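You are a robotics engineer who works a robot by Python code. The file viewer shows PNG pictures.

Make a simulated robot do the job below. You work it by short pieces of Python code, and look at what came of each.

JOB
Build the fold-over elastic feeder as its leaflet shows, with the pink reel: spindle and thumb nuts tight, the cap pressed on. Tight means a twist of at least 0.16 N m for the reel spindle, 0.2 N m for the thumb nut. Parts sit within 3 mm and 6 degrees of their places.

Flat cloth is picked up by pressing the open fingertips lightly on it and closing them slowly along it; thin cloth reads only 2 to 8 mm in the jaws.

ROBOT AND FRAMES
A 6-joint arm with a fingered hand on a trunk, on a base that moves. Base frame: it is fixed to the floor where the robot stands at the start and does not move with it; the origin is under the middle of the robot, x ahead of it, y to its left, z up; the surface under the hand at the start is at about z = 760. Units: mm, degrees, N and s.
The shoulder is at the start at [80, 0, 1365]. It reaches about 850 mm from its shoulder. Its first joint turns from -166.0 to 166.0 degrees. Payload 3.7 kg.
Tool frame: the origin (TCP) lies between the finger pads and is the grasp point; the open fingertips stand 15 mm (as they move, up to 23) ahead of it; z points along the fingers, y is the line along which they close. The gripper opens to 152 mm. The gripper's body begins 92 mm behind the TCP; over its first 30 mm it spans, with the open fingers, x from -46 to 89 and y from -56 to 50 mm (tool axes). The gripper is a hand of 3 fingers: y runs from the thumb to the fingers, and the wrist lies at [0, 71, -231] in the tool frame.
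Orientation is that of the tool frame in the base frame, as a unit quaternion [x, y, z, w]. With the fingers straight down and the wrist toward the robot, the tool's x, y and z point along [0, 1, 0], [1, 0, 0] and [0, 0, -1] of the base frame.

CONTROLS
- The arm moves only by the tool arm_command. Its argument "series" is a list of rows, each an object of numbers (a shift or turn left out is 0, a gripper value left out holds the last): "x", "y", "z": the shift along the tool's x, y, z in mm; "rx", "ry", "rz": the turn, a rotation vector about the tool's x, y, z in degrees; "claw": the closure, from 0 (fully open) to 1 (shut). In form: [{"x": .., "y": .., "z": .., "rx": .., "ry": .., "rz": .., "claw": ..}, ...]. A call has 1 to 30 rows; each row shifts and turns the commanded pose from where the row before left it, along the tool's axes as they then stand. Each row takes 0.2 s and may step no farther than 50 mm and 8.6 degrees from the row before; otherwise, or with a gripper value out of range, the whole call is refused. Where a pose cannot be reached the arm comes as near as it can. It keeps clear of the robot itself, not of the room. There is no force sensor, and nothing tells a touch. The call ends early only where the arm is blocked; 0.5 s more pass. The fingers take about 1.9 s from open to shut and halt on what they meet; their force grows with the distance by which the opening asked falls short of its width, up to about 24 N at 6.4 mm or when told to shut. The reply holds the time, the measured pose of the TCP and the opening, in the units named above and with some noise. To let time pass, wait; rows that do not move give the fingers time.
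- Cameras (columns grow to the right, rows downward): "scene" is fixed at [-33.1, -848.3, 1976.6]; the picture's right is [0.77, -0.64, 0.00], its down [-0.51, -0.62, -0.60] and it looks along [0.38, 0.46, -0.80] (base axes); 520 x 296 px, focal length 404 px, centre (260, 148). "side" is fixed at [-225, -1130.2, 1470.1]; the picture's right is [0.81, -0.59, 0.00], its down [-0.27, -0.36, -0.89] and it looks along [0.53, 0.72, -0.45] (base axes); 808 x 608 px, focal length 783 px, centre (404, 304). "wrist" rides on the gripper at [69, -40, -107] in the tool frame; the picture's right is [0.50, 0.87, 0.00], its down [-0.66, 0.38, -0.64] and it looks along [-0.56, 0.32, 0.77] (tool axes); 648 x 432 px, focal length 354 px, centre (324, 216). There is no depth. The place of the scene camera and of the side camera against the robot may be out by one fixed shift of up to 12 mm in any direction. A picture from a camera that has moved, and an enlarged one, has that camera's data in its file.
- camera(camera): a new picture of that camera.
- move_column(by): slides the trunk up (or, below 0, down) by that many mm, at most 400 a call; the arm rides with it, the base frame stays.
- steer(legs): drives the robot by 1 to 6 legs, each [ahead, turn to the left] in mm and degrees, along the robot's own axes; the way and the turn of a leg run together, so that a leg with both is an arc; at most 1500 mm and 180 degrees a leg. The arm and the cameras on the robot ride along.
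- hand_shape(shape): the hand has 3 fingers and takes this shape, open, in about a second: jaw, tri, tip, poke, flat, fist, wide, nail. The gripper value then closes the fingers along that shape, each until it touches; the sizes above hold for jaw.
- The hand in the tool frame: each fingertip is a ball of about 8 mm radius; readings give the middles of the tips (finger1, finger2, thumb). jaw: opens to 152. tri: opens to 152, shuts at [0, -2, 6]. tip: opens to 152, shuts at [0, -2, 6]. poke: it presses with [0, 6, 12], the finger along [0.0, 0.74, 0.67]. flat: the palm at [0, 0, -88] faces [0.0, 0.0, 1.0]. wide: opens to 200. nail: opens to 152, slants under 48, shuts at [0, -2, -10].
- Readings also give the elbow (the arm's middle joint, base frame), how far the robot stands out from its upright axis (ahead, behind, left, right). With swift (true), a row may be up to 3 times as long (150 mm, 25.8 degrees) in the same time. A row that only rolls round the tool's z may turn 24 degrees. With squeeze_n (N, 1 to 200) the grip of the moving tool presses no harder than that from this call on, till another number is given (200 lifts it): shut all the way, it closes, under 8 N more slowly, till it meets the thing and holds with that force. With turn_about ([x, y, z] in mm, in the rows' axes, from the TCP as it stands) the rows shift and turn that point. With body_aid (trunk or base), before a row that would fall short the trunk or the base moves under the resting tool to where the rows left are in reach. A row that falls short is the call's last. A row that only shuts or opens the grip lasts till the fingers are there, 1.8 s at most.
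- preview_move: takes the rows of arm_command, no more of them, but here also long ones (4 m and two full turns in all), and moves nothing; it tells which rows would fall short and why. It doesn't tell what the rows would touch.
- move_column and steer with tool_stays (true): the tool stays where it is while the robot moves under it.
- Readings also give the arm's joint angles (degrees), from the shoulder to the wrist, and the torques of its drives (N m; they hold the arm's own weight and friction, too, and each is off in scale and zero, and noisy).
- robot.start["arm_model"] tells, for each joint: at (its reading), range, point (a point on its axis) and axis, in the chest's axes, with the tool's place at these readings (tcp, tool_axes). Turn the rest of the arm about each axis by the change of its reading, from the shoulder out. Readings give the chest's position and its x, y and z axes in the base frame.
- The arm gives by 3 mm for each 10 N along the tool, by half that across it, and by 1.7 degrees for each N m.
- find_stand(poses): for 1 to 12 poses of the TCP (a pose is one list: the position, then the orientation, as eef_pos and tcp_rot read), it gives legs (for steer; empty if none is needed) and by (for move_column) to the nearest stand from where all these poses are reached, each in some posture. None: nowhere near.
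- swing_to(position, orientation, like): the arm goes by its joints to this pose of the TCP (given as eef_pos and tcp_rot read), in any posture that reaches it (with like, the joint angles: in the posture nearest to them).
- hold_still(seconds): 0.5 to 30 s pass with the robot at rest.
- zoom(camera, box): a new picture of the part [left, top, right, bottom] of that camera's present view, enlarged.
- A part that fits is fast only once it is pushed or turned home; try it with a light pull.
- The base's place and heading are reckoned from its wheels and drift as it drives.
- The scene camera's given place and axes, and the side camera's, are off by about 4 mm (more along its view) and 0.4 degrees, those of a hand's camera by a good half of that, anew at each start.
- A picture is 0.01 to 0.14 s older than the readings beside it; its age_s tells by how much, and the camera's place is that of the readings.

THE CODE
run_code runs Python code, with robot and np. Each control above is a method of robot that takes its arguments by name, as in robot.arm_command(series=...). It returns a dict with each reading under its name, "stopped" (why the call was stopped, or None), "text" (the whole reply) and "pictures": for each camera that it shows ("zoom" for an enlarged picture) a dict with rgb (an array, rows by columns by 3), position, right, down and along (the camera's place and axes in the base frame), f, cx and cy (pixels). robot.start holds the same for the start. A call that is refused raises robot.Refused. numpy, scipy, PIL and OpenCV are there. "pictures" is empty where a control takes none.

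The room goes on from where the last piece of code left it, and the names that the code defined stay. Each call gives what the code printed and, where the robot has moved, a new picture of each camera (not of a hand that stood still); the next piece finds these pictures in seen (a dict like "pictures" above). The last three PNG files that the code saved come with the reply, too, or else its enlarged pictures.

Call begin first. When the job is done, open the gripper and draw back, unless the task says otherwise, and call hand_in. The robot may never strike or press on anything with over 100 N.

Request:
begin()

```text
The code runs in /workdir/runs/start0.
time_s: 0.0
eef_pos: [510.4, 314.3, 1012.2]
tcp_rot: [0.707, 0.707, -0.001, -0.001]
opening: 151.9
shape: jaw
fingertips: [[72.9, 42.3, 6.1], [-73.3, 42.0, 6.5], [0.0, -83.8, 6.1]]
joint angles: [-32.2, 77.3, 0.0, 2.3, 21.9, -113.4, 34.8]
joint torques: [-1.81, 15.52, 0.75, 3.72, 0.21, -1.02, 0.01]
elbow: [366.8, 180.9, 1323.4]
trunk travel left (down, up): [-725.0, 115.0]
robot x, y, heading: [-2.9, -3.5, 0.1]
stands out: [643.0, 268.0, 411.0, 304.0]
chest position: [0.0, 0.5, 1365.3]
chest axes: [[1.0, 0.0, 0.0], [0.0, 1.0, -0.0001], [0.0, 0.0001, 1.0]]
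at 0 s; pictures: scene, wrist, side
```

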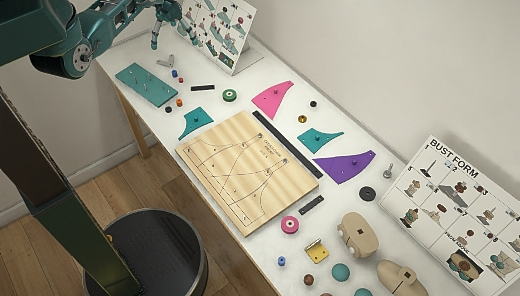

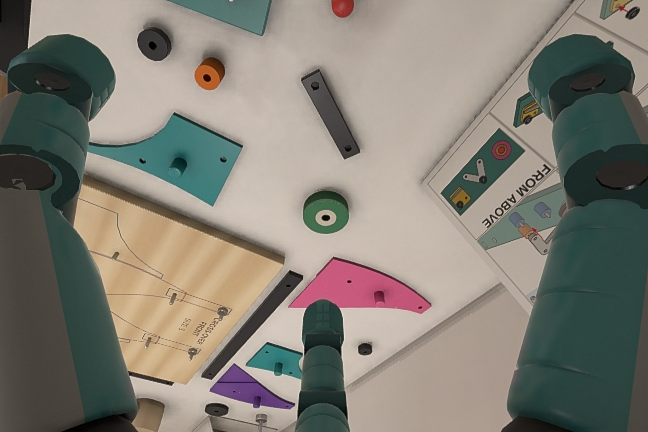

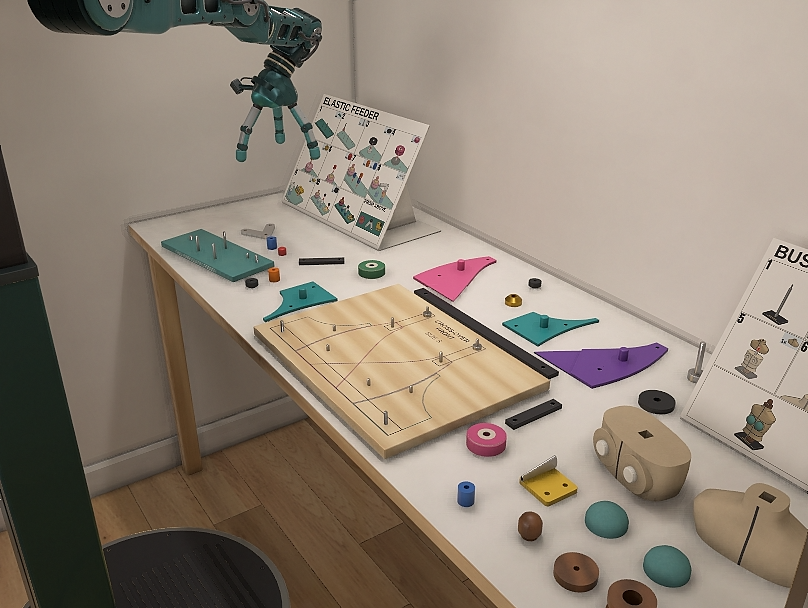

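```python
print(robot.start.keys())
print(robot.start['arm_model'])
from PIL import Image
def sv(p,name): Image.fromarray(p['rgb']).save(name)
r=robot.zoom(camera='side',box=[275,85,440,255]); print(r['text']); sv(r['pictures']['zoom'],'z1.png')
r=robot.zoom(camera='side',box=[150,205,400,310]); sv(r['pictures']['zoom'],'z2.png')
r=robot.zoom(camera='side',box=[440,320,740,545]); sv(r['pictures']['zoom'],'z3.png')
```

```text
dict_keys(['stopped', 'text', 'time_s', 'eef_pos', 'tcp_rot', 'opening', 'shape', 'fingertips', 'joint angles', 'joint torques', 'elbow', 'trunk travel left (down, up)', 'robot x, y, heading', 'stands out', 'chest position', 'chest axes', 'pictures', 'arm_model'])
{'at': [-32.18, 77.31, 0.0, 2.29, 21.9, -113.4, 34.8], 'range': [[-164.0, 164.0], [-66.0, 124.0], [0.0, 0.0], [2.0, 147.0], [-164.0, 164.0], [-115.0, 55.0], [-172.0, 172.0]], 'point': [[79.9, -0.2, 98.3], [79.9, -0.2, 0.1], [164.5, 53.0, -22.4], [368.3, 181.3, -40.7], [432.7, 221.8, -90.2], [580.8, 315.0, -122.3], [535.8, 315.0, -175.9]], 'axis': [[0.0, 0.0001, -1.0], [0.5325, -0.8464, -0.0001], [0.0, 0.0, 0.0], [0.5325, -0.8464, -0.0001], [0.8325, 0.5238, -0.1803], [0.4372, -0.8211, -0.3669], [-0.643, -0.0001, -0.7659]], 'slides': [False, False, False, False, False, False, False], 'tcp': [510.1, 314.9, -352.9], 'tool_axes': [[0.0, 1.0, -0.0001], [1.0, 0.0, -0.0002], [-0.0002, -0.0001, -1.0]]}
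3.58 times; it has an f, cx and cy of its own
at 0 s; pictures: z1.png, z2.png, z3.png
```

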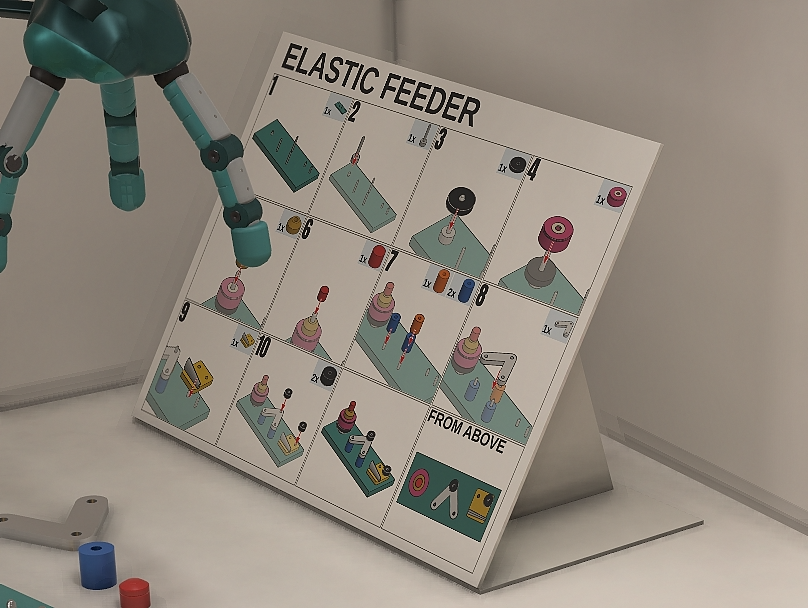

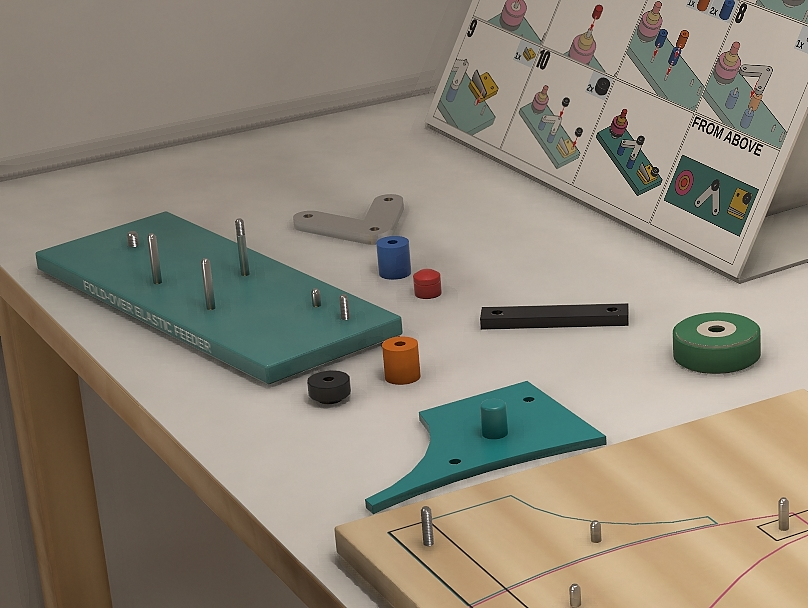

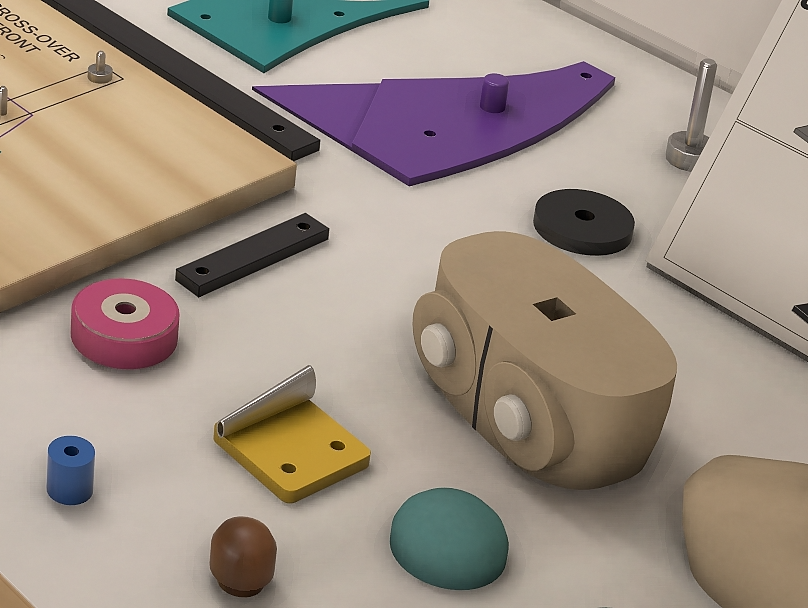

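```python
r=robot.zoom(camera='side',box=[310,100,430,190]); sv(r['pictures']['zoom'],'z1.png')
r=robot.zoom(camera='side',box=[280,155,410,252]); sv(r['pictures']['zoom'],'z2.png')
r=robot.zoom(camera='scene',box=[100,40,260,140]); sv(r['pictures']['zoom'],'z3.png')
for k,p in robot.start['pictures'].items(): print(k,{a:b for a,b in p.items() if a!='rgb'})
```

```text
scene {'position': array([ -33.1, -848.3, 1976.6]), 'right': array([ 0.7718, -0.6358,  0.    ]), 'down': array([-0.5076, -0.6162, -0.6022]), 'along': array([ 0.3829,  0.4648, -0.7984]), 'f': 404.4, 'cx': 260.0, 'cy': 148.0, 'age_s': 0.021}
wrist {'position': array([ 470.9,  384.9, 1118.2]), 'right': array([8.663e-01, 4.994e-01, 8.000e-04]), 'down': array([ 0.3819, -0.6635,  0.6435]), 'along': array([ 0.3219, -0.5572, -0.7654]), 'f': 353.5, 'cx': 324.0, 'cy': 216.0, 'age_s': 0.045}
side {'position': array([ -225. , -1130.2,  1470.1]), 'right': array([ 0.8067, -0.5909,  0.    ]), 'down': array([-0.2672, -0.3648, -0.8919]), 'along': array([ 0.527 ,  0.7196, -0.4522]), 'f': 782.8, 'cx': 404.0, 'cy': 304.0, 'age_s': 0.022}
at 0 s; pictures: z1.png, z2.png, z3.png
```

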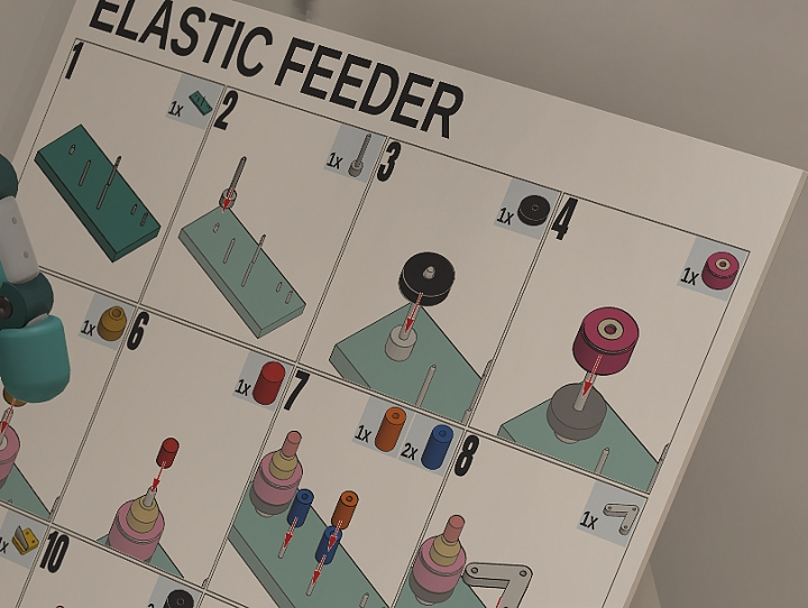

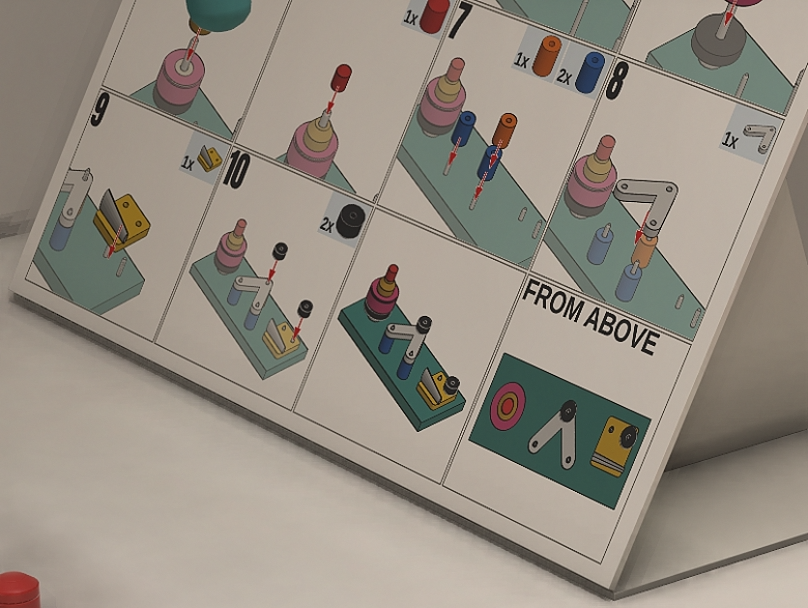

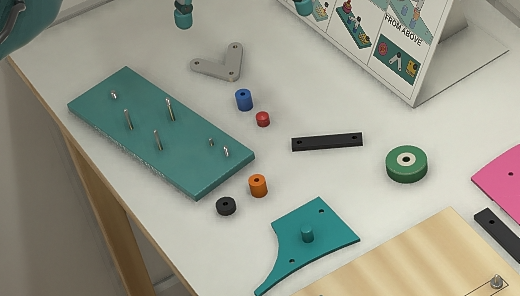

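```python
import numpy as np, cv2, time
from scipy.spatial.transform import Rotation as Rot
np.set_printoptions(precision=1,suppress=True,linewidth=160)
def ray(p,u,v):
    d=np.array(p['along'])+np.array(p['right'])*(u-p['cx'])/p['f']+np.array(p['down'])*(v-p['cy'])/p['f']
    return np.array(p['position'],float),d/np.linalg.norm(d)
def onz(p,u,v,z):
    o,d=ray(p,u,v); return o+d*(z-o[2])/d[2]
def proj(p,X):
    X=np.asarray(X,float)-np.array(p['position']); 
    w=X@np.array(p['along'])
    return np.stack([p['cx']+p['f']*(X@np.array(p['right']))/w,p['cy']+p['f']*(X@np.array(p['down']))/w],-1)
def tri(obs):
    A=np.zeros((3,3));b=np.zeros(3)
    rs=[ray(*o) for o in obs]
    for o,d in rs:
        M=np.eye(3)-np.outer(d,d);A+=M;b+=M@o
    X=np.linalg.solve(A,b)
    return X,[round(float(np.linalg.norm(np.cross(X-o,d))),2) for o,d in rs]
S=robot.start['pictures']
pts={'spindle':((697,377),(387,174)),'disc':((657,400),(367,193)),'pink':((486,433),(290,223)),'green':((371,266),(229,94)),
'cone':((513,298),(302,118)),'cap':((282,250),(181,79)),'blue1':((271,240),(175,72)),'blue2':((466,487),(281,259)),'orange':((274,270),(179,100)),
'nut1':((251,281),(169,108)),'nut2':((535,281),(313,103)),'folder':((551,487),(318,254)),'link':((263,232),(168,64))}
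for k,(a,b) in pts.items():
    print(k,tri([(S['side'],*a),(S['scene'],*b)]),onz(S['side'],*a,775))
for k,a in {'tab corner':(127,224),'tab far':(356,185),'tab edge':(515,607),'base1':(161,243),'base2':(201,230),'base3':(274,262),'base4':(233,277),'leaf1':(281,203),'leaf2':(379,250),'leaf3':(441,232),'bustleaf':(681,415),'board1':(254,334),'board2':(386,457),'board3':(550,389)}.items():
    print(k,onz(S['side'],*a,760))
```

```text
spindle (array([ 819.5, -525.3,  773.7]), [1.42, 1.42]) [ 818.9 -527.2  775. ]
disc (array([ 702.2, -534. ,  779.4]), [1.63, 1.63]) [ 709.5 -531.3  775. ]
pink (array([ 417.6, -453.4,  791.5]), [0.12, 0.12]) [ 433.3 -436.9  775. ]
green (array([613.5, 134.4, 791.9]), [0.75, 0.75]) [635.1 165.5 775. ]
cone (array([ 758.3, -147.3,  786.6]), [1.12, 1.12]) [ 776.  -131.1  775. ]
cap (array([514.2, 343.7, 782. ]), [0.02, 0.02]) [521.8 358.8 775. ]
blue1 (array([511.6, 386.5, 792.8]), [1.55, 1.55]) [529.7 427.3 775. ]
blue2 (array([ 316.7, -526.1,  791.6]), [1.24, 1.24]) [ 330.9 -512.1  775. ]
orange (array([436.9, 234.4, 793.4]), [0.41, 0.41]) [455.3 271.2 775. ]
nut1 (array([384.6, 233. , 783. ]), [1.59, 1.59]) [390.4 249.9 775. ]
nut2 (array([ 846.9, -117.6,  787.5]), [1.56, 1.56]) [868.  -99.9 775. ]
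folder (array([ 418.5, -583.1,  779.6]), [0.36, 0.36]) [ 423.1 -579.6  775. ]
link (array([519.7, 450. , 790.2]), [1.99, 1.99]) [537.9 483.9 775. ]
tab corner [303.8 769.6 760. ]
tab far [937.1 689.4 760. ]
tab edge [ 254.  -689.8  760. ]
base1 [326.8 598.1 760. ]
base2 [437.2 621.1 760. ]
base3 [490.4 340.2 760. ]
base4 [381.6 321.  760. ]
leaf1 [690.7 680.2 760. ]
leaf2 [719.6 257.8 760. ]
leaf3 [906.3 261.  760. ]
bustleaf [ 725.5 -567.2  760. ]
board1 [303.8  65.3 760. ]
board2 [ 292.1 -380.   760. ]
board3 [ 613.7 -393.3  760. ]
at 0 s; pictures: none, as the robot has not moved
```

```python
AM=robot.start['arm_model']
q0=np.array(AM['at']); QR=np.array(AM['range']); JP=np.array(AM['point']); JA=np.array(AM['axis'])
T0p=np.array(AM['tcp']); T0R=np.array(AM['tool_axes']).T
def fk(q,full=False):
    R=np.eye(3);t=np.zeros(3);ax=[];pt=[]
    for i in range(7):
        ax.append(R@JA[i]);pt.append(R@JP[i]+t)
        if i==2: continue
        Ri=Rot.from_rotvec(JA[i]/np.linalg.norm(JA[i])*np.radians(q[i]-q0[i])).as_matrix()
        t=R@(JP[i]-Ri@JP[i])+t;R=R@Ri
    if full: return R@T0p+t,R@T0R,np.array(ax),np.array(pt)
    return R@T0p+t,R@T0R
IDX=[0,1,3,4,5,6]
def jac(q):
    p,R,ax,pt=fk(q,True)
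    J=np.array([np.r_[np.cross(ax[i],p-pt[i]),ax[i]] for i in IDX]).T
    return p,R,J
def ik(p,R,qs,it=60):
    q=np.array(qs,float)
    for _ in range(it):
        pp,RR,J=jac(q)
        e=np.r_[p-pp,200*Rot.from_matrix(R@RR.T).as_rotvec()]
        if np.linalg.norm(e)<0.05: break
        J=J.copy();J[3:]*=200
        dq=np.linalg.solve(J.T@J+25*np.eye(6),J.T@e)
        dq*=min(1,0.4/max(abs(dq).max(),1e-9))
        q[IDX]+=np.degrees(dq); q=np.clip(q,QR[:,0],QR[:,1])
    return q,np.linalg.norm(e)
def Rdown(yaw):
    # yaw=0: start orientation (tool y = +x). positive = counter-clockwise from above
    return Rot.from_euler('z',yaw,degrees=True).as_matrix()@np.array([[0,1,0],[1,0,0],[0,0,-1.]]).T
print(fk(q0))
for P in ([400,450,800],[520,0,800]):
  for cz in (1365,1250,1150):
    print(P,cz)
    q=q0.copy()
    for yaw in range(0,361,30):
        best=None
        for s in ([-30,70,0,40,20,-80,30],[-30,70,0,40,0,-30,180*0+150],[-30,70,0,40,0,-30,-150],[-30,70,0,40,40,-60,-90],[-30,70,0,40,-40,-60,90],[-30,70,0,40,40,-60,90],[-30,70,0,40,-40,-60,-90]):
            qq,e=ik(np.array(P)-[0,0,cz],Rdown(yaw),s)
            if best is None or e<best[1]-0.1: best=(qq,e)
        print('  ',yaw,best[0],round(best[1],1))
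```

```text
(array([ 510.1,  314.9, -352.9]), array([[ 0.,  1., -0.],
       [ 1.,  0., -0.],
       [-0., -0., -1.]]))
[400, 450, 800] 1365
   0 [-49.1  59.7   0.    2.   25.5 -89.5  41.1] 77.3
   30 [ -51.9   48.     0.    30.7   12.5 -114.2   22. ] 90.1
   60 [ -55.2   59.2    0.     5.6   -2.6 -102.3   -4.2] 94.7
   90 [-58.4  60.4   0.    2.  -16.7 -96.4 -26.7] 89.0
   120 [-60.9  49.3   0.   24.9 -30.2 -95.7 -55.6] 68.6
   150 [-61.9  45.    0.   31.1 -38.1 -79.4 -80.5] 36.9
   180 [-60.9  56.4   0.    2.  -49.3 -46.2 -87.6] 9.5
   210 [ -58.    38.7    0.    39.   -25.7  -44.1 -138.8] 0.0
   240 [-53.8  36.4   0.   43.5   6.2 -40.2 170.5] 0.0
   270 [-49.8  41.8   0.   32.9  34.3 -47.4 122.4] 0.0
   300 [-47.6  45.3   0.   28.1  40.1 -65.3  93.7] 19.6
   330 [-47.5  45.2   0.   32.   36.  -86.8  72.6] 47.0
   360 [-49.1  59.7   0.    2.   25.5 -89.5  41.1] 77.3
[400, 450, 800] 1250
   0 [ -49.1   55.     0.    33.7   30.1 -113.1   54.2] 26.5
   30 [ -51.9   69.6    0.     2.    13.3 -104.    21.1] 33.7
   60 [ -55.2   59.4    0.    26.2   -3.3 -115.    -5.5] 36.1
   90 [ -58.5   66.3    0.     9.2  -19.8 -105.6  -31.7] 33.1
   120 [-60.9  68.5   0.    2.  -32.4 -93.  -53.9] 20.5
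   150 [-61.9  51.3   0.   39.1 -40.  -91.5 -88.8] 0.0
   180 [ -61.    41.1    0.    59.6  -34.7  -80.6 -119.4] 0.0
   210 [ -58.    35.7    0.    70.   -18.7  -70.2 -151.3] 0.0
   240 [-53.8  34.4   0.   72.5   4.3 -67.1 172. ] 5.9
   270 [-49.8  37.2   0.   67.2  25.6 -73.4 139.3] 0.0
   300 [-47.6  44.2   0.   53.6  38.  -84.9 108.5] 0.0
   330 [-47.4  58.4   0.   23.8  38.9 -92.   75.3] 0.0
   360 [ -49.1   55.     0.    33.7   30.1 -113.1   54.2] 26.5
[400, 450, 800] 1150
   0 [ -49.    72.8    0.    13.5   31.5 -111.6   54.2] 0.5
   30 [ -51.8   68.5    0.    24.9   17.  -115.    28. ] 25.3
   60 [ -55.3   67.6    0.    28.3   -4.1 -115.    -6.5] 37.5
   90 [ -58.5   66.5    0.    29.   -24.5 -115.   -40.7] 12.2
   120 [ -60.9   63.5    0.    34.3  -37.7 -115.   -70.5] 3.1
   150 [ -61.9   52.7    0.    57.9  -42.2 -106.8 -102.2] 0.0
   180 [ -61.    45.5    0.    73.1  -34.4  -95.4 -129.6] 0.0
   210 [ -58.    41.2    0.    82.1  -17.6  -86.9 -156.9] 0.0
   240 [-53.8  40.1   0.   84.4   4.  -84.6 172. ] 11.0
   270 [-49.8  42.4   0.   79.6  24.5 -89.4 146.8] 0.0
   300 [-47.6  47.8   0.   68.2  38.4 -99.3 119.8] 0.0
   330 [ -47.4   56.1    0.    50.7   42.1 -110.8   91.6] 0.0
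   360 [ -49.    72.8    0.    13.5   31.5 -111.6   54.2] 0.5
[520, 0, 800] 1365
   0 [  -0.    47.6    0.    21.     0.  -108.3    0. ] 3.2
   30 [  -4.1   45.     0.    26.   -17.1 -107.4  -25.7] 0.0
   60 [  -7.4   35.5    0.    45.2  -32.  -105.1  -54.4] 0.0
   90 [ -9.1  26.9   0.   60.7 -39.5 -94.  -81.5] 0.0
   120 [  -8.6   19.4    0.    73.   -37.7  -78.3 -108.2] 0.0
   150 [  -5.3   14.     0.    81.   -24.7  -62.9 -139.7] 0.0
   180 [ -0.   12.2   0.   83.8  -0.  -56.  172. ] 30.9
   210 [  5.3  14.    0.   81.   24.7 -62.9 139.7] 0.0
   240 [  8.6  19.4   0.   72.9  37.7 -78.3 108.2] 0.0
   270 [  9.1  26.9   0.   60.7  39.5 -94.   81.5] 0.0
   300 [   7.3   35.5    0.    45.1   32.  -105.1   54.4] 0.0
   330 [   4.    45.1    0.    25.9   17.2 -107.3   25.7] 0.0
   360 [  -0.    47.6    0.    21.     0.  -108.3    0. ] 3.2
[520, 0, 800] 1250
   0 [  -0.    40.5    0.    71.9    0.  -115.     0. ] 204.7
   30 [  -5.3   39.1    0.    68.7  -26.  -115.   -40.5] 146.3
   60 [  -7.8   34.1    0.    74.   -40.  -115.   -71.9] 66.6
   90 [  -9.1   27.8    0.    84.4  -43.4 -112.5  -98.1] 0.0
   120 [  -8.6   21.8    0.    94.5  -37.1  -97.4 -122.7] 0.0
   150 [  -5.3   17.2    0.   101.7  -21.9  -85.  -149.5] 0.0
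   180 [ -0.   15.7   0.  104.3  -0.  -79.9 172. ] 30.9
   210 [  5.3  17.3   0.  101.7  21.9 -85.  149.5] 0.0
   240 [  8.6  21.8   0.   94.5  37.1 -97.4 122.7] 0.0
   270 [   9.1   27.8    0.    84.3   43.4 -112.5   98.1] 0.0
   300 [   7.7   34.1    0.    73.9   40.  -115.    71.9] 66.4
   330 [   5.3   39.1    0.    68.7   26.  -115.    40.6] 146.0
   360 [  -0.    40.5    0.    71.9    0.  -115.     0. ] 204.7
[520, 0, 800] 1150
   0 [  15.5   53.6    0.    92.3   53.8 -115.    40.9] 407.1
   30 [  -9.7   48.1    0.    81.8  -47.9 -115.   -62.4] 250.2
   60 [  -9.3   41.6    0.    85.5  -53.8 -115.   -90.1] 140.3
   90 [  -9.4   35.     0.    95.5  -50.9 -115.  -113.2] 53.7
   120 [  -8.6   29.6    0.   105.3  -40.2 -112.  -134.7] 0.0
   150 [  -5.3   25.9    0.   112.5  -22.4 -103.  -156.8] 0.0
   180 [ -0.   24.6   0.  115.   -0.  -99.7 172. ] 30.9
   210 [   5.3   25.9    0.   112.5   22.4 -102.9  156.8] 0.0
   240 [   8.6   29.7    0.   105.2   40.2 -112.   134.7] 0.0
   270 [   9.4   35.     0.    95.4   50.9 -115.   113.2] 53.5
   300 [   9.2   41.6    0.    85.5   53.7 -115.    90.1] 140.1
   330 [   9.6   48.1    0.    81.8   47.9 -115.    62.4] 249.9
   360 [  15.5   53.6    0.    92.3   53.8 -115.    40.9] 407.1
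at 0 s; pictures: none, as the robot has not moved
```

```python
ST={'r':robot.start}
def upd(r):
    ST['r']=r
    if r.get('stopped'): print('STOPPED:',r['stopped'])
    return r
def pose(r=None):
    r=r or ST['r']; return np.array(r['eef_pos'],float),Rot.from_quat(r['tcp_rot']).as_matrix()
def yawof(R): return np.degrees(np.arctan2(R[1,1],R[0,1]))
def show(r=None):
    r=r or ST['r'];p,R=pose(r)
    print('t',r['time_s'],'p',p,'yaw %.1f'%yawof(R),'z',np.round(R[:,2]*57.3,1),'open',r['opening'],'q',r['joint angles'],'base',r['robot x, y, heading'],'chest',r['chest position'])
rs=[]
for i in range(6):
    r=upd(robot.hold_still(seconds=0.5)); rs.append(r); print(r['eef_pos'],r['tcp_rot'],r['joint angles'],r['joint torques'],r['opening'])
print(r['text'])
r=robot.preview_move(series=[{'rz':-60},{'x':0,'y':0,'z':-50}]);print(r['text'])
r=robot.zoom(camera='scene',box=[0,0,260,296]); sv(r['pictures']['zoom'],'z1.png')
```

```text
[510.5, 314.2, 1012.3] [0.707, 0.707, -0.001, -0.001] [-32.2, 77.3, 0.0, 2.3, 21.9, -113.4, 34.8] [-2.11, 15.33, 1.0, 3.89, 0.25, -0.91, 0.05] 151.9
[510.5, 314.3, 1012.2] [0.707, 0.707, -0.001, -0.001] [-32.2, 77.3, 0.0, 2.3, 21.9, -113.4, 34.8] [-1.85, 15.33, 0.71, 3.17, 0.2, -0.98, -0.01] 151.9
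[510.4, 314.3, 1012.2] [0.707, 0.707, -0.001, -0.001] [-32.2, 77.3, 0.0, 2.3, 21.9, -113.4, 34.8] [-1.8, 15.43, 0.99, 3.54, 0.11, -0.94, 0.08] 151.9
[510.5, 314.3, 1012.2] [0.707, 0.707, -0.001, -0.001] [-32.2, 77.3, 0.0, 2.3, 21.9, -113.4, 34.8] [-1.33, 15.52, 1.1, 3.76, 0.11, -0.95, 0.04] 151.9
[510.5, 314.3, 1012.2] [0.707, 0.707, -0.001, -0.001] [-32.2, 77.3, 0.0, 2.3, 21.9, -113.4, 34.8] [-1.67, 15.04, 0.9, 2.93, 0.21, -0.97, -0.06] 151.9
[510.5, 314.3, 1012.2] [0.707, 0.707, -0.001, -0.001] [-32.2, 77.3, 0.0, 2.3, 21.9, -113.4, 34.8] [-2.46, 15.43, 0.92, 3.78, 0.25, -0.94, 0.02] 151.9
time_s: 3.1
eef_pos: [510.5, 314.3, 1012.2]
tcp_rot: [0.707, 0.707, -0.001, -0.001]
opening: 151.9
shape: jaw
fingertips: [[72.9, 42.3, 6.1], [-73.3, 42.0, 6.5], [0.0, -83.8, 6.1]]
joint angles: [-32.2, 77.3, 0.0, 2.3, 21.9, -113.4, 34.8]
joint torques: [-2.46, 15.43, 0.92, 3.78, 0.25, -0.94, 0.02]
elbow: [366.8, 180.9, 1323.4]
trunk travel left (down, up): [-725.0, 115.0]
robot x, y, heading: [-2.9, -3.5, 0.1]
stands out: [643.0, 268.0, 411.0, 304.0]
chest position: [0.0, 0.5, 1365.3]
chest axes: [[1.0, 0.0, -0.0001], [0.0, 1.0, -0.0001], [0.0001, 0.0001, 1.0]]
would fall short: row 1, 2 (row 1: joint 3, 5 at its end (1 is at the shoulder); short by 2.0 mm and 52.0 degrees; no clear posture reaches the last pose from here; with body_aid the robot looks for a place from which the rows are in reach)
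fingertips at the last pose, as now bent (base frame): [[468.0, 388.0, 1056.0], [594.0, 315.0, 1056.0], [468.0, 242.0, 1056.0]]
at 3 s; pictures: scene, wrist, side, z1.png
```

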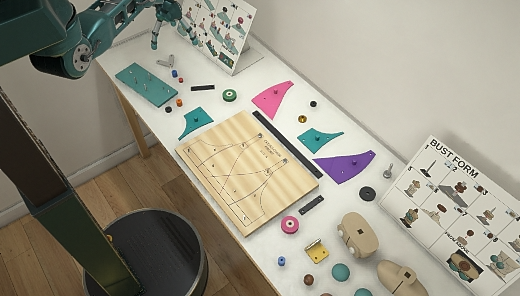

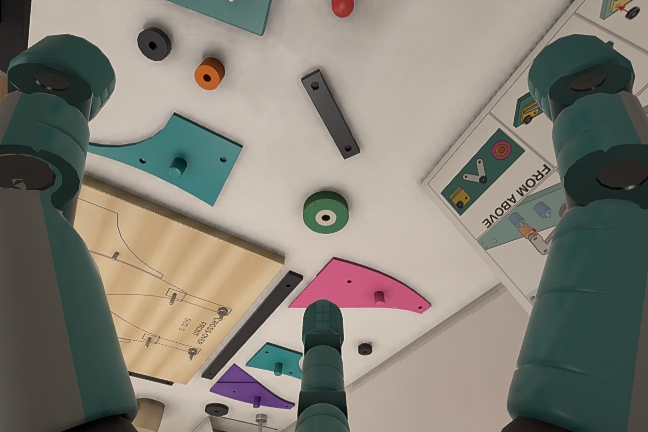

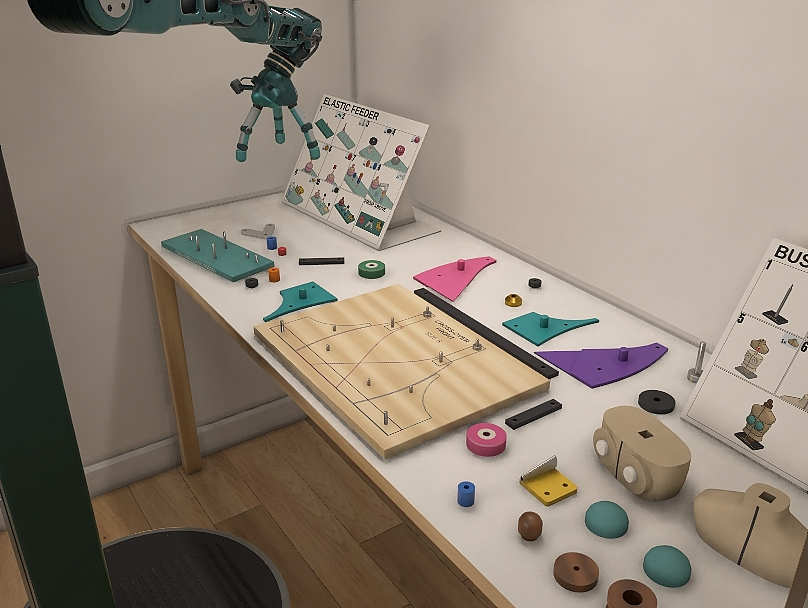

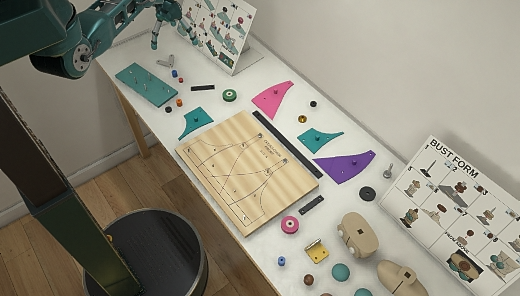

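```python
p,R=pose(robot.start); w=S['wrist']
CT=R.T@(w['position']-p); CR=R.T@np.array([w['right'],w['down'],w['along']]).T
print(CT,np.round(CR,4))
def chest(r=None):
    r=r or ST['r']; return np.array(r['chest position'],float),np.array(r['chest axes'],float).T
SEEDS=[[-30,40,0,60,20,-80,30],[-30,40,0,60,0,-60,150],[-30,40,0,60,0,-60,-150],[-30,40,0,60,40,-60,-90],[-30,40,0,60,-40,-60,90],[-30,40,0,60,40,-60,90],[-30,40,0,60,-40,-60,-90]]
def ikw(P,R,seed=None,ch=None):
    c,CA=ch or chest()
    pl=CA.T@(np.array(P,float)-c);Rl=CA.T@R
    if seed is not None: return ik(pl,Rl,seed)
    best=None
    for s in SEEDS:
        s=list(s); s[0]=-np.degrees(np.arctan2(pl[1],pl[0]-80))
        qq,e=ik(pl,Rl,s)
        if best is None or e<best[1]-0.1: best=(qq,e)
    return best
def lookpose(C,T,roll):
    a=np.array(T,float)-C;a/=np.linalg.norm(a)
    r_=np.cross(a,[0,0,1.]);r_/=np.linalg.norm(r_);d=np.cross(a,r_)
    Rc=np.array([r_,d,a]).T@Rot.from_euler('z',roll,degrees=True).as_matrix()
    Rt=Rc@CR.T
    Rt=Rot.from_matrix(Rt).as_matrix()
    return np.array(C)-Rt@CT,Rt
for roll in range(0,360,30):
    P,Rt=lookpose(np.array([430,450,1080.]),[745,470,880],roll)
    print(roll,P,np.round(Rt[:,2],2),*ikw(P,Rt))
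```

```text
[  70.6  -39.8 -105.9] [[ 0.5 -0.7 -0.6]
 [ 0.9  0.4  0.3]
 [-0.  -0.6  0.8]]
0 [ 545.6  458.5 1014. ] [1.  0.1 0.1] [ -57.2   46.3    0.     2.6 -164.   -67.4  -83.2] 9.250722965735935
30 [ 545.6  455.2 1013.8] [ 1.  -0.3  0.1] [ -63.5   40.5    0.    24.9 -142.8  -75.4  -89.5] 72.28486105818251
60 [ 544.8  452.4 1012.2] [ 0.8 -0.5 -0.1] [ -66.    45.5    0.    27.6 -127.4  -95.9  -89.7] 134.11330555392541
90 [ 543.3  450.9 1009.7] [ 0.7 -0.6 -0.4] [ -65.    53.9    0.    24.9  -99.7 -114.1  -74.3] 144.21360202362447
120 [ 541.5  451.1 1006.9] [ 0.5 -0.5 -0.7] [ -61.9   57.9    0.    30.4  -72.9 -115.   -55.7] 108.90939907074396
150 [ 539.9  452.9 1004.6] [ 0.4 -0.3 -0.9] [ -57.    60.6    0.    35.6  -46.4 -115.   -35.3] 77.76227511147586
180 [ 539.   455.8 1003.4] [ 0.3  0.  -0.9] [ -50.8   64.4    0.    33.1  -20.  -115.   -13.7] 48.37937955228467
210 [ 538.9  459.1 1003.6] [ 0.3  0.3 -0.9] [-44.5  79.1   0.    2.    1.5 -88.7   0.4] 9.063864712288781
240 [ 539.8  461.9 1005.2] [ 0.4  0.6 -0.7] [ -39.2   47.2    0.    60.9   22.3 -101.2   14.9] 0.004572682085026704
270 [ 541.3  463.4 1007.8] [ 0.6  0.7 -0.4] [-36.8  32.    0.   76.1  38.2 -79.   24.5] 0.004670187302934541
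300 [ 543.1  463.2 1010.5] [ 0.8  0.6 -0.1] [-39.6  22.1   0.   75.9  55.9 -45.7  22.2] 0.016706892815697143
330 [ 544.6  461.4 1012.8] [0.9 0.4 0.1] [-47.7  22.1   0.   60.2 131.6 -20.1 -40.4] 0.0033253138367488446
at 3 s; pictures: none, as the robot has not moved
```

```python
CMD={}
def sync():
    p,R=pose(); CMD['p']=p;CMD['R']=R
sync()
def mkrows(p0,R0,p1,R1,step=30,astep=7):
    rv=Rot.from_matrix(R0.T@R1).as_rotvec()
    n=max(1,int(np.ceil(max(np.linalg.norm(p1-p0)/step,np.degrees(np.linalg.norm(rv))/astep)-1e-9)))
    rows=[];Rc=R0;dR=Rot.from_rotvec(rv/n).as_matrix()
    for i in range(n):
        d=Rc.T@(p1-p0)/n;a=np.degrees(rv/n)
        rows.append(dict(x=float(d[0]),y=float(d[1]),z=float(d[2]),rx=float(a[0]),ry=float(a[1]),rz=float(a[2])))
        Rc=Rc@dR
    return rows
def checkpath(p0,R0,p1,R1,n=12,q=None):
    q=np.array(ST['r']['joint angles'] if q is None else q,float);rv=Rot.from_matrix(R0.T@R1).as_rotvec();worst=0
    for s in np.linspace(0,1,n+1)[1:]:
        q,e=ikw(p0+(p1-p0)*s,R0@Rot.from_rotvec(rv*s).as_matrix(),q);worst=max(worst,e)
    return worst,q
def goto(p1=None,R1=None,step=30,astep=7,claw=None,check=True,**kw):
    p0,R0=CMD['p'],CMD['R']
    p1=p0.copy() if p1 is None else np.array(p1,float)
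    R1=R0 if R1 is None else (Rdown(R1) if np.isscalar(R1) else R1)
    rows=mkrows(p0,R0,p1,R1,step,astep)
    if check and (np.linalg.norm(p1-p0)>15 or Rot.from_matrix(R0.T@R1).magnitude()>0.05):
        big=mkrows(p0,R0,p1,R1,50,8.5)
        if len(big)>30: big=mkrows(p0,R0,p1,R1,100,17)
        t=robot.preview_move(series=big)['text']
        if 'would fall short' in t: raise RuntimeError(t)
    if claw is not None: rows[0]['claw']=float(claw)
    for i in range(0,len(rows),30):
        r=upd(robot.arm_command(series=rows[i:i+30],**kw))
        if r.get('stopped'): sync(); return r
    CMD['p']=p1;CMD['R']=R1
    return r
def err():
    p,R=pose(); return np.round(p-CMD['p'],2),np.round(np.degrees(Rot.from_matrix(R@CMD['R'].T).as_rotvec()),2)
def zoom(cam,box,name=None):
    r=robot.zoom(camera=cam,box=[float(b) for b in box]);p=r['pictures']['zoom']
    if name: sv(p,name)
    return p
def cam(c='wrist'):
    r=robot.camera(camera=c); return r['pictures'][c]
P,Rt=lookpose(np.array([430,450,1080.]),[745,470,880],240)
print(checkpath(CMD['p'],CMD['R'],P,Rt))
r=robot.swing_to(position=P.tolist(),orientation=Rot.from_matrix(Rt).as_quat().tolist(),like=ikw(P,Rt)[0].tolist());upd(r);print(r['text']);CMD['p']=P;CMD['R']=Rt;print(err())
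```

```text
(np.float64(789.2362232120481), array([ -41. ,   77.5,    0. ,   25.4,  164. , -105.3, -168.9]))
time_s: 5.2
eef_pos: [540.2, 461.0, 1004.4]
tcp_rot: [0.514, 0.76, 0.397, 0.018]
opening: 151.9
shape: jaw
fingertips: [[72.9, 42.3, 6.1], [-73.3, 42.0, 6.5], [0.0, -83.8, 6.1]]
joint angles: [-39.3, 47.0, 0.0, 61.1, 22.1, -101.1, 15.0]
joint torques: [-2.03, 13.01, 1.11, 4.69, 0.16, 0.33, -0.01]
elbow: [291.6, 173.2, 1160.5]
trunk travel left (down, up): [-725.0, 115.0]
robot x, y, heading: [-2.9, -3.5, 0.1]
stands out: [622.0, 268.0, 544.0, 304.0]
chest position: [0.5, -0.0, 1365.4]
chest axes: [[1.0, 0.0, 0.0], [0.0, 1.0, -0.0001], [0.0, 0.0001, 1.0]]
(array([ 0.4, -0.9, -0.8]), array([-0.1, -0.1,  0.1]))
at 5 s; pictures: scene, wrist, side
```

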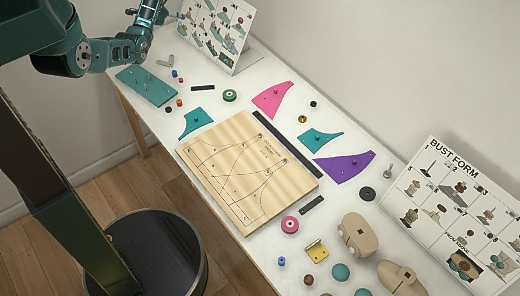

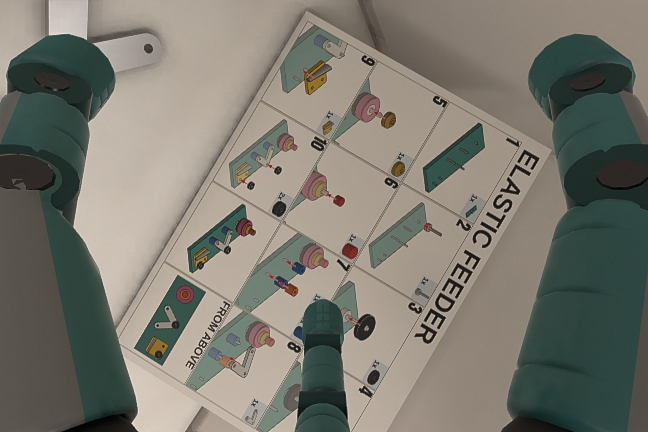

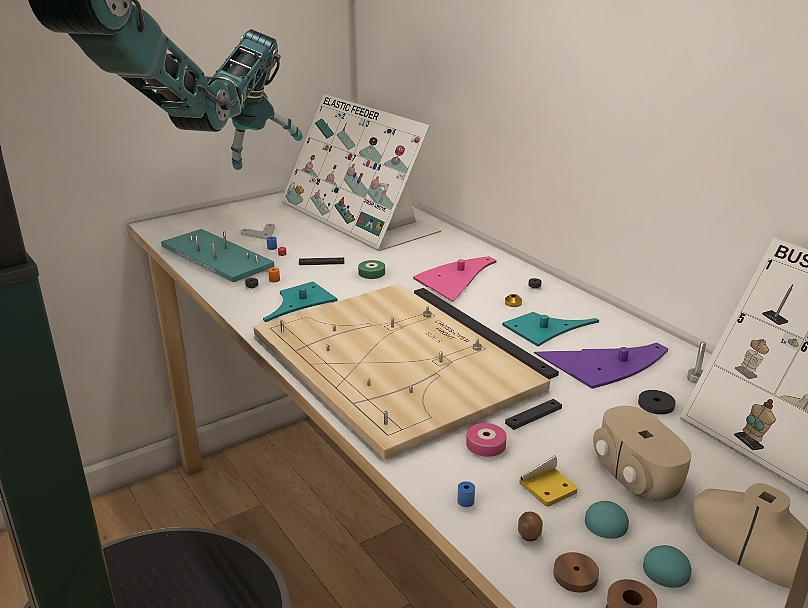

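```python
def panel(c,half=60,ang=120):
    z=zoom('wrist',[c[0]-half*1.5,c[1]-half,c[0]+half*1.5,c[1]+half])
    im=Image.fromarray(z['rgb']).rotate(ang,resample=Image.BICUBIC)
    w,h=im.size
    return im.crop((w//2-h//2,0,w//2+h//2,h)).resize((600,600),Image.LANCZOS)
def sheet(ims,name,cols=2):
    W,H=ims[0].size;n=len(ims);out=Image.new('RGB',(W*cols,H*((n+cols-1)//cols)))
    for i,im in enumerate(ims): out.paste(im,((i%cols)*W,(i//cols)*H))
    out.save(name)
sheet([panel(c,55) for c in [(405,235),(372,118),(320,195),(292,280)]],'z1.png')
sheet([panel(c,55) for c in [(235,355),(312,72),(260,162),(220,238)]],'z2.png')
sheet([panel(c,55) for c in [(172,322),(460,160)]],'z3.png')
```

```text
at 5 s; pictures: z1.png, z2.png, z3.png
```

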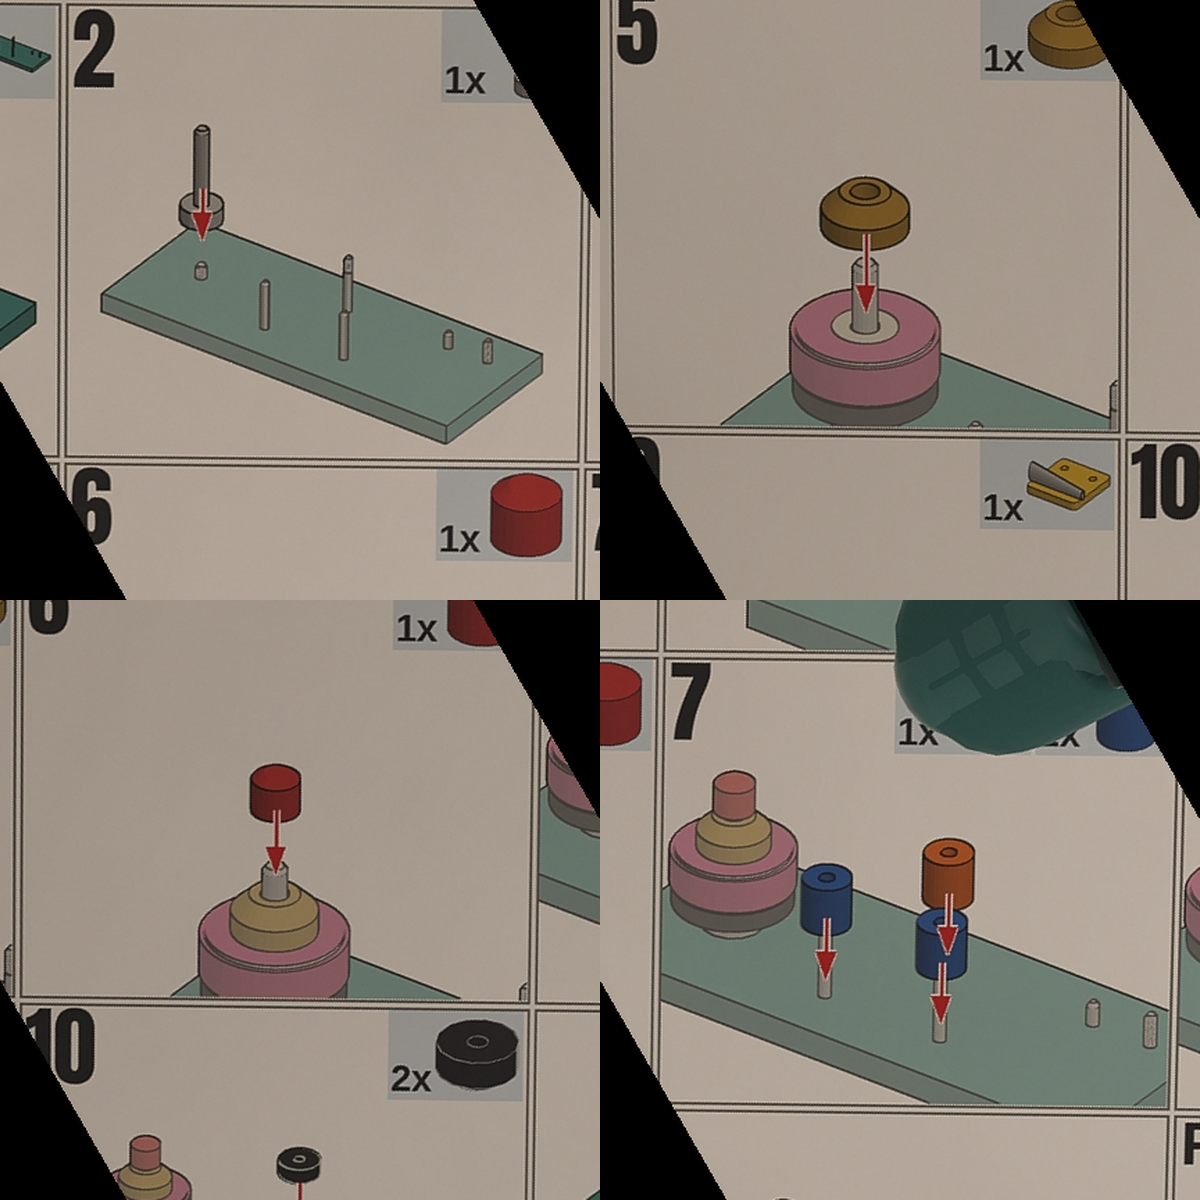

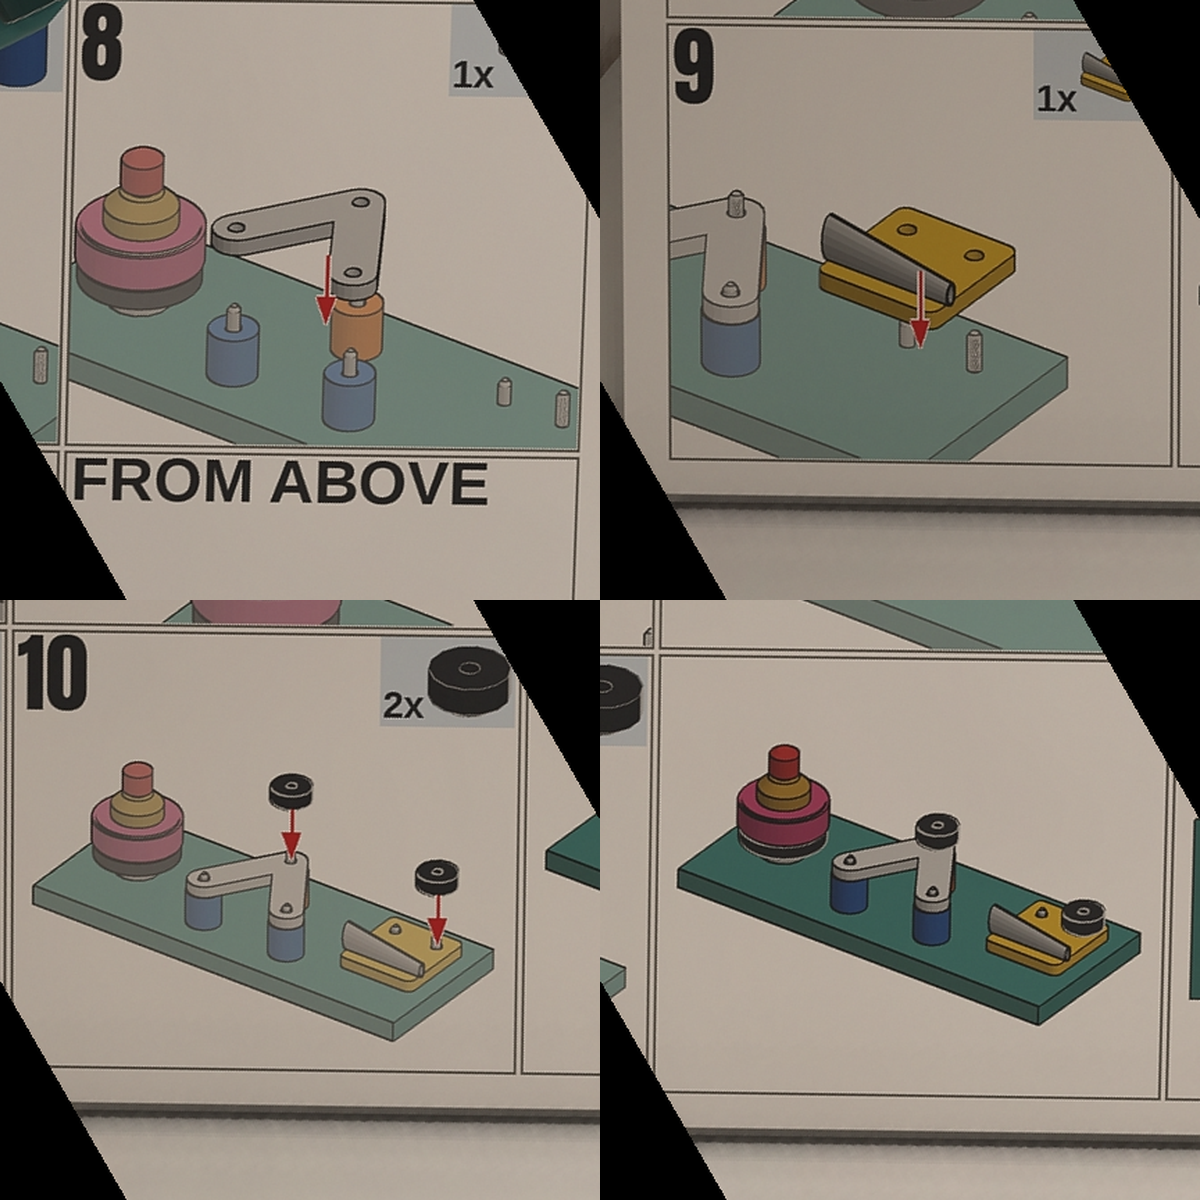

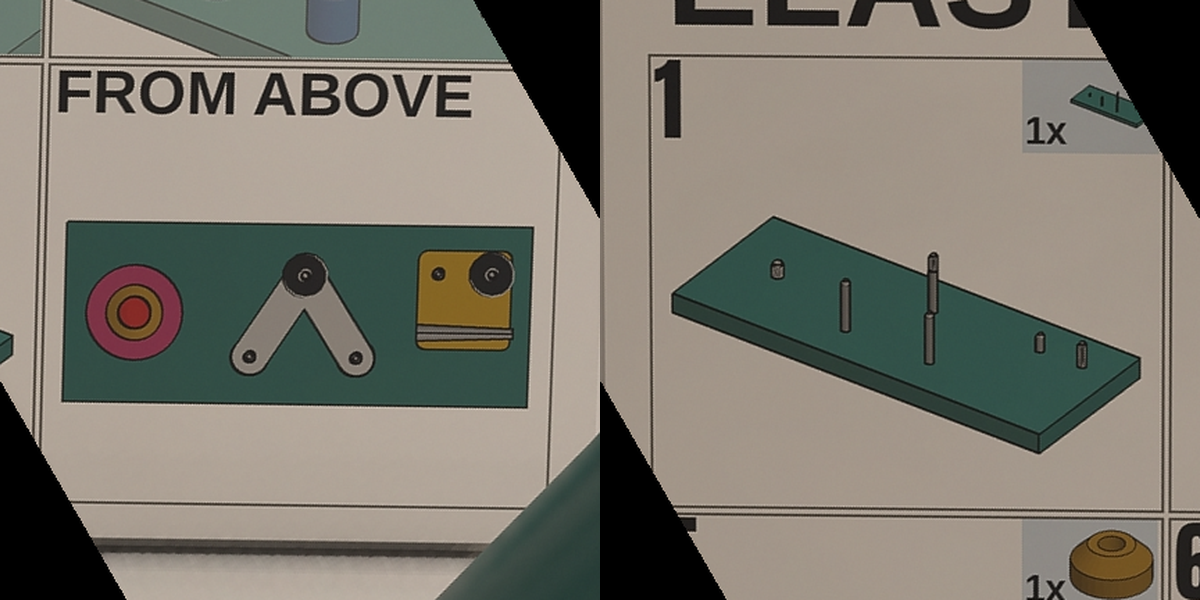

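```python
def yawrange(rad,dz):
    q,e=ik(np.array([80+rad,0,dz]),Rdown(140),[0,30,0,70,-30,-80,-120])
    if e>0.5: return None
    lo=hi=140;qq=q
    for y in range(138,-170,-4):
        qq,e=ik(np.array([80+rad,0,dz]),Rdown(y),qq)
        if e>0.5 or qq[3]<8: break
        lo=y
    qq=q
    for y in range(142,190,4):
        qq,e=ik(np.array([80+rad,0,dz]),Rdown(y),qq)
        if e>0.5 or qq[3]<8: break
        hi=y
    return lo,hi
for dz in (-650,-600,-560,-520,-480,-440,-400,-350,-300):
    print(dz,[(rad,yawrange(rad,dz)) for rad in (300,350,400,450,500,550,600,640)])
for h in (200,250,300,350,400):
    print(h,[onz(S['scene'],*a,h)[:2] for a in [(208,258),(150,207),(185,218),(92,235)]],[onz(S['side'],*a,h)[:2] for a in [(190,528),(288,598),(105,545)]])
```

```text
-650 [(300, (10, 174)), (350, (-166, 174)), (400, (62, 174)), (450, (106, 174)), (500, None), (550, None), (600, None), (640, None)]
-600 [(300, (62, 174)), (350, (50, 174)), (400, (-166, 174)), (450, (70, 174)), (500, (110, 174)), (550, None), (600, None), (640, None)]
-560 [(300, (74, 174)), (350, (70, 174)), (400, (58, 174)), (450, (34, 174)), (500, (86, 174)), (550, (130, 174)), (600, None), (640, None)]
-520 [(300, (86, 174)), (350, (82, 170)), (400, (74, 170)), (450, (58, 170)), (500, (66, 174)), (550, (110, 174)), (600, None), (640, None)]
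-480 [(300, (98, 170)), (350, (94, 170)), (400, (86, 170)), (450, (74, 170)), (500, (46, 170)), (550, (94, 170)), (600, (134, 174)), (640, None)]
-440 [(300, (110, 170)), (350, (106, 170)), (400, (98, 170)), (450, (86, 170)), (500, (70, 170)), (550, (78, 170)), (600, (118, 170)), (640, None)]
-400 [(300, (122, 170)), (350, (118, 170)), (400, (106, 170)), (450, (98, 170)), (500, (86, 170)), (550, (66, 170)), (600, (110, 170)), (640, None)]
-350 [(300, None), (350, (138, 166)), (400, (126, 166)), (450, (110, 170)), (500, (98, 170)), (550, (74, 170)), (600, (98, 170)), (640, (134, 170))]
-300 [(300, None), (350, None), (400, None), (450, (130, 166)), (500, (110, 166)), (550, (90, 170)), (600, (94, 170)), (640, (126, 170))]
200 [array([ 235.7, -148.6]), array([165.2, 249.9]), array([265.9,  88.7]), array([-123. ,  293.5])] [array([188. , 264.4]), array([270.5, -48.9]), array([ 13.7, 325.5])]
250 [array([ 228.1, -168.3]), array([159.6, 219. ]), array([257.5,  62.3]), array([-120.4,  261.3])] [array([171.7, 209.5]), array([251. , -91.5]), array([  4.3, 268.2])]
300 [array([ 220.6, -188. ]), array([154. , 188.1]), array([249. ,  35.9]), array([-117.9,  229.2])] [array([155.4, 154.6]), array([ 231.5, -134. ]), array([ -5.1, 210.9])]
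350 [array([ 213. , -207.7]), array([148.4, 157.2]), array([240.6,   9.6]), array([-115.4,  197.1])] [array([139.2,  99.7]), array([ 212. , -176.6]), array([-14.5, 153.6])]
400 [array([ 205.4, -227.4]), array([142.9, 126.3]), array([232.2, -16.8]), array([-112.8,  164.9])] [array([122.9,  44.8]), array([ 192.5, -219.2]), array([-23.9,  96.3])]
at 5 s; pictures: none, as the robot has not moved
```

```python
def swing(P,R,like=None):
    P=np.array(P,float); R=Rdown(R) if np.isscalar(R) else R
    q,e=ikw(P,R,like)
    if e>0.5: raise RuntimeError('no ik %s %s'%(q,e))
    r=upd(robot.swing_to(position=P.tolist(),orientation=Rot.from_matrix(R).as_quat().tolist(),like=q.tolist()))
    CMD['p']=P;CMD['R']=R
    if r.get('stopped'): sync()
    return r
def shoulder():
    c,CA=chest(); return c+CA@[80,0,0]
def azr(P):
    d=np.array(P[:2])-shoulder()[:2]; return np.degrees(np.arctan2(d[1],d[0])),np.linalg.norm(d)
def drive(legs,**kw):
    r=upd(robot.steer(legs=legs,**kw)); sync(); show(); return r
def column(by,**kw):
    r=upd(robot.move_column(by=by,**kw)); sync(); return r
print(ikw([560,50,1000],Rdown(150)))
swing([560,50,1000],150);show();print(err())
drive([[0,45],[100,0]])
```

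```text
(array([ -11.5,   30.6,    0. ,   99.3,  -25.4,  -97.1, -149.2]), np.float64(0.00023478974196653008))
t 8.9 p [ 560.    49.1 1000. ] yaw 149.9 z [ -0.   -0.2 -57.3] open 151.9 q [-11.5, 30.6, 0.0, 99.3, -25.4, -97.0, -149.3] base [-2.9, -3.5, 0.1] chest [0.6, -0.1, 1365.4]
(array([ 0. , -0.9,  0. ]), array([-0.2,  0. , -0.1]))
t 12.8 p [ 447.7  482.9 1000.3] yaw -167.2 z [  0.2   0.  -57.3] open 151.9 q [-11.5, 30.7, 0.0, 99.2, -25.4, -97.0, -149.2] base [69.2, 65.0, 42.4] chest [70.1, 64.8, 1364.5]
at 13 s; pictures: scene, wrist, side
```

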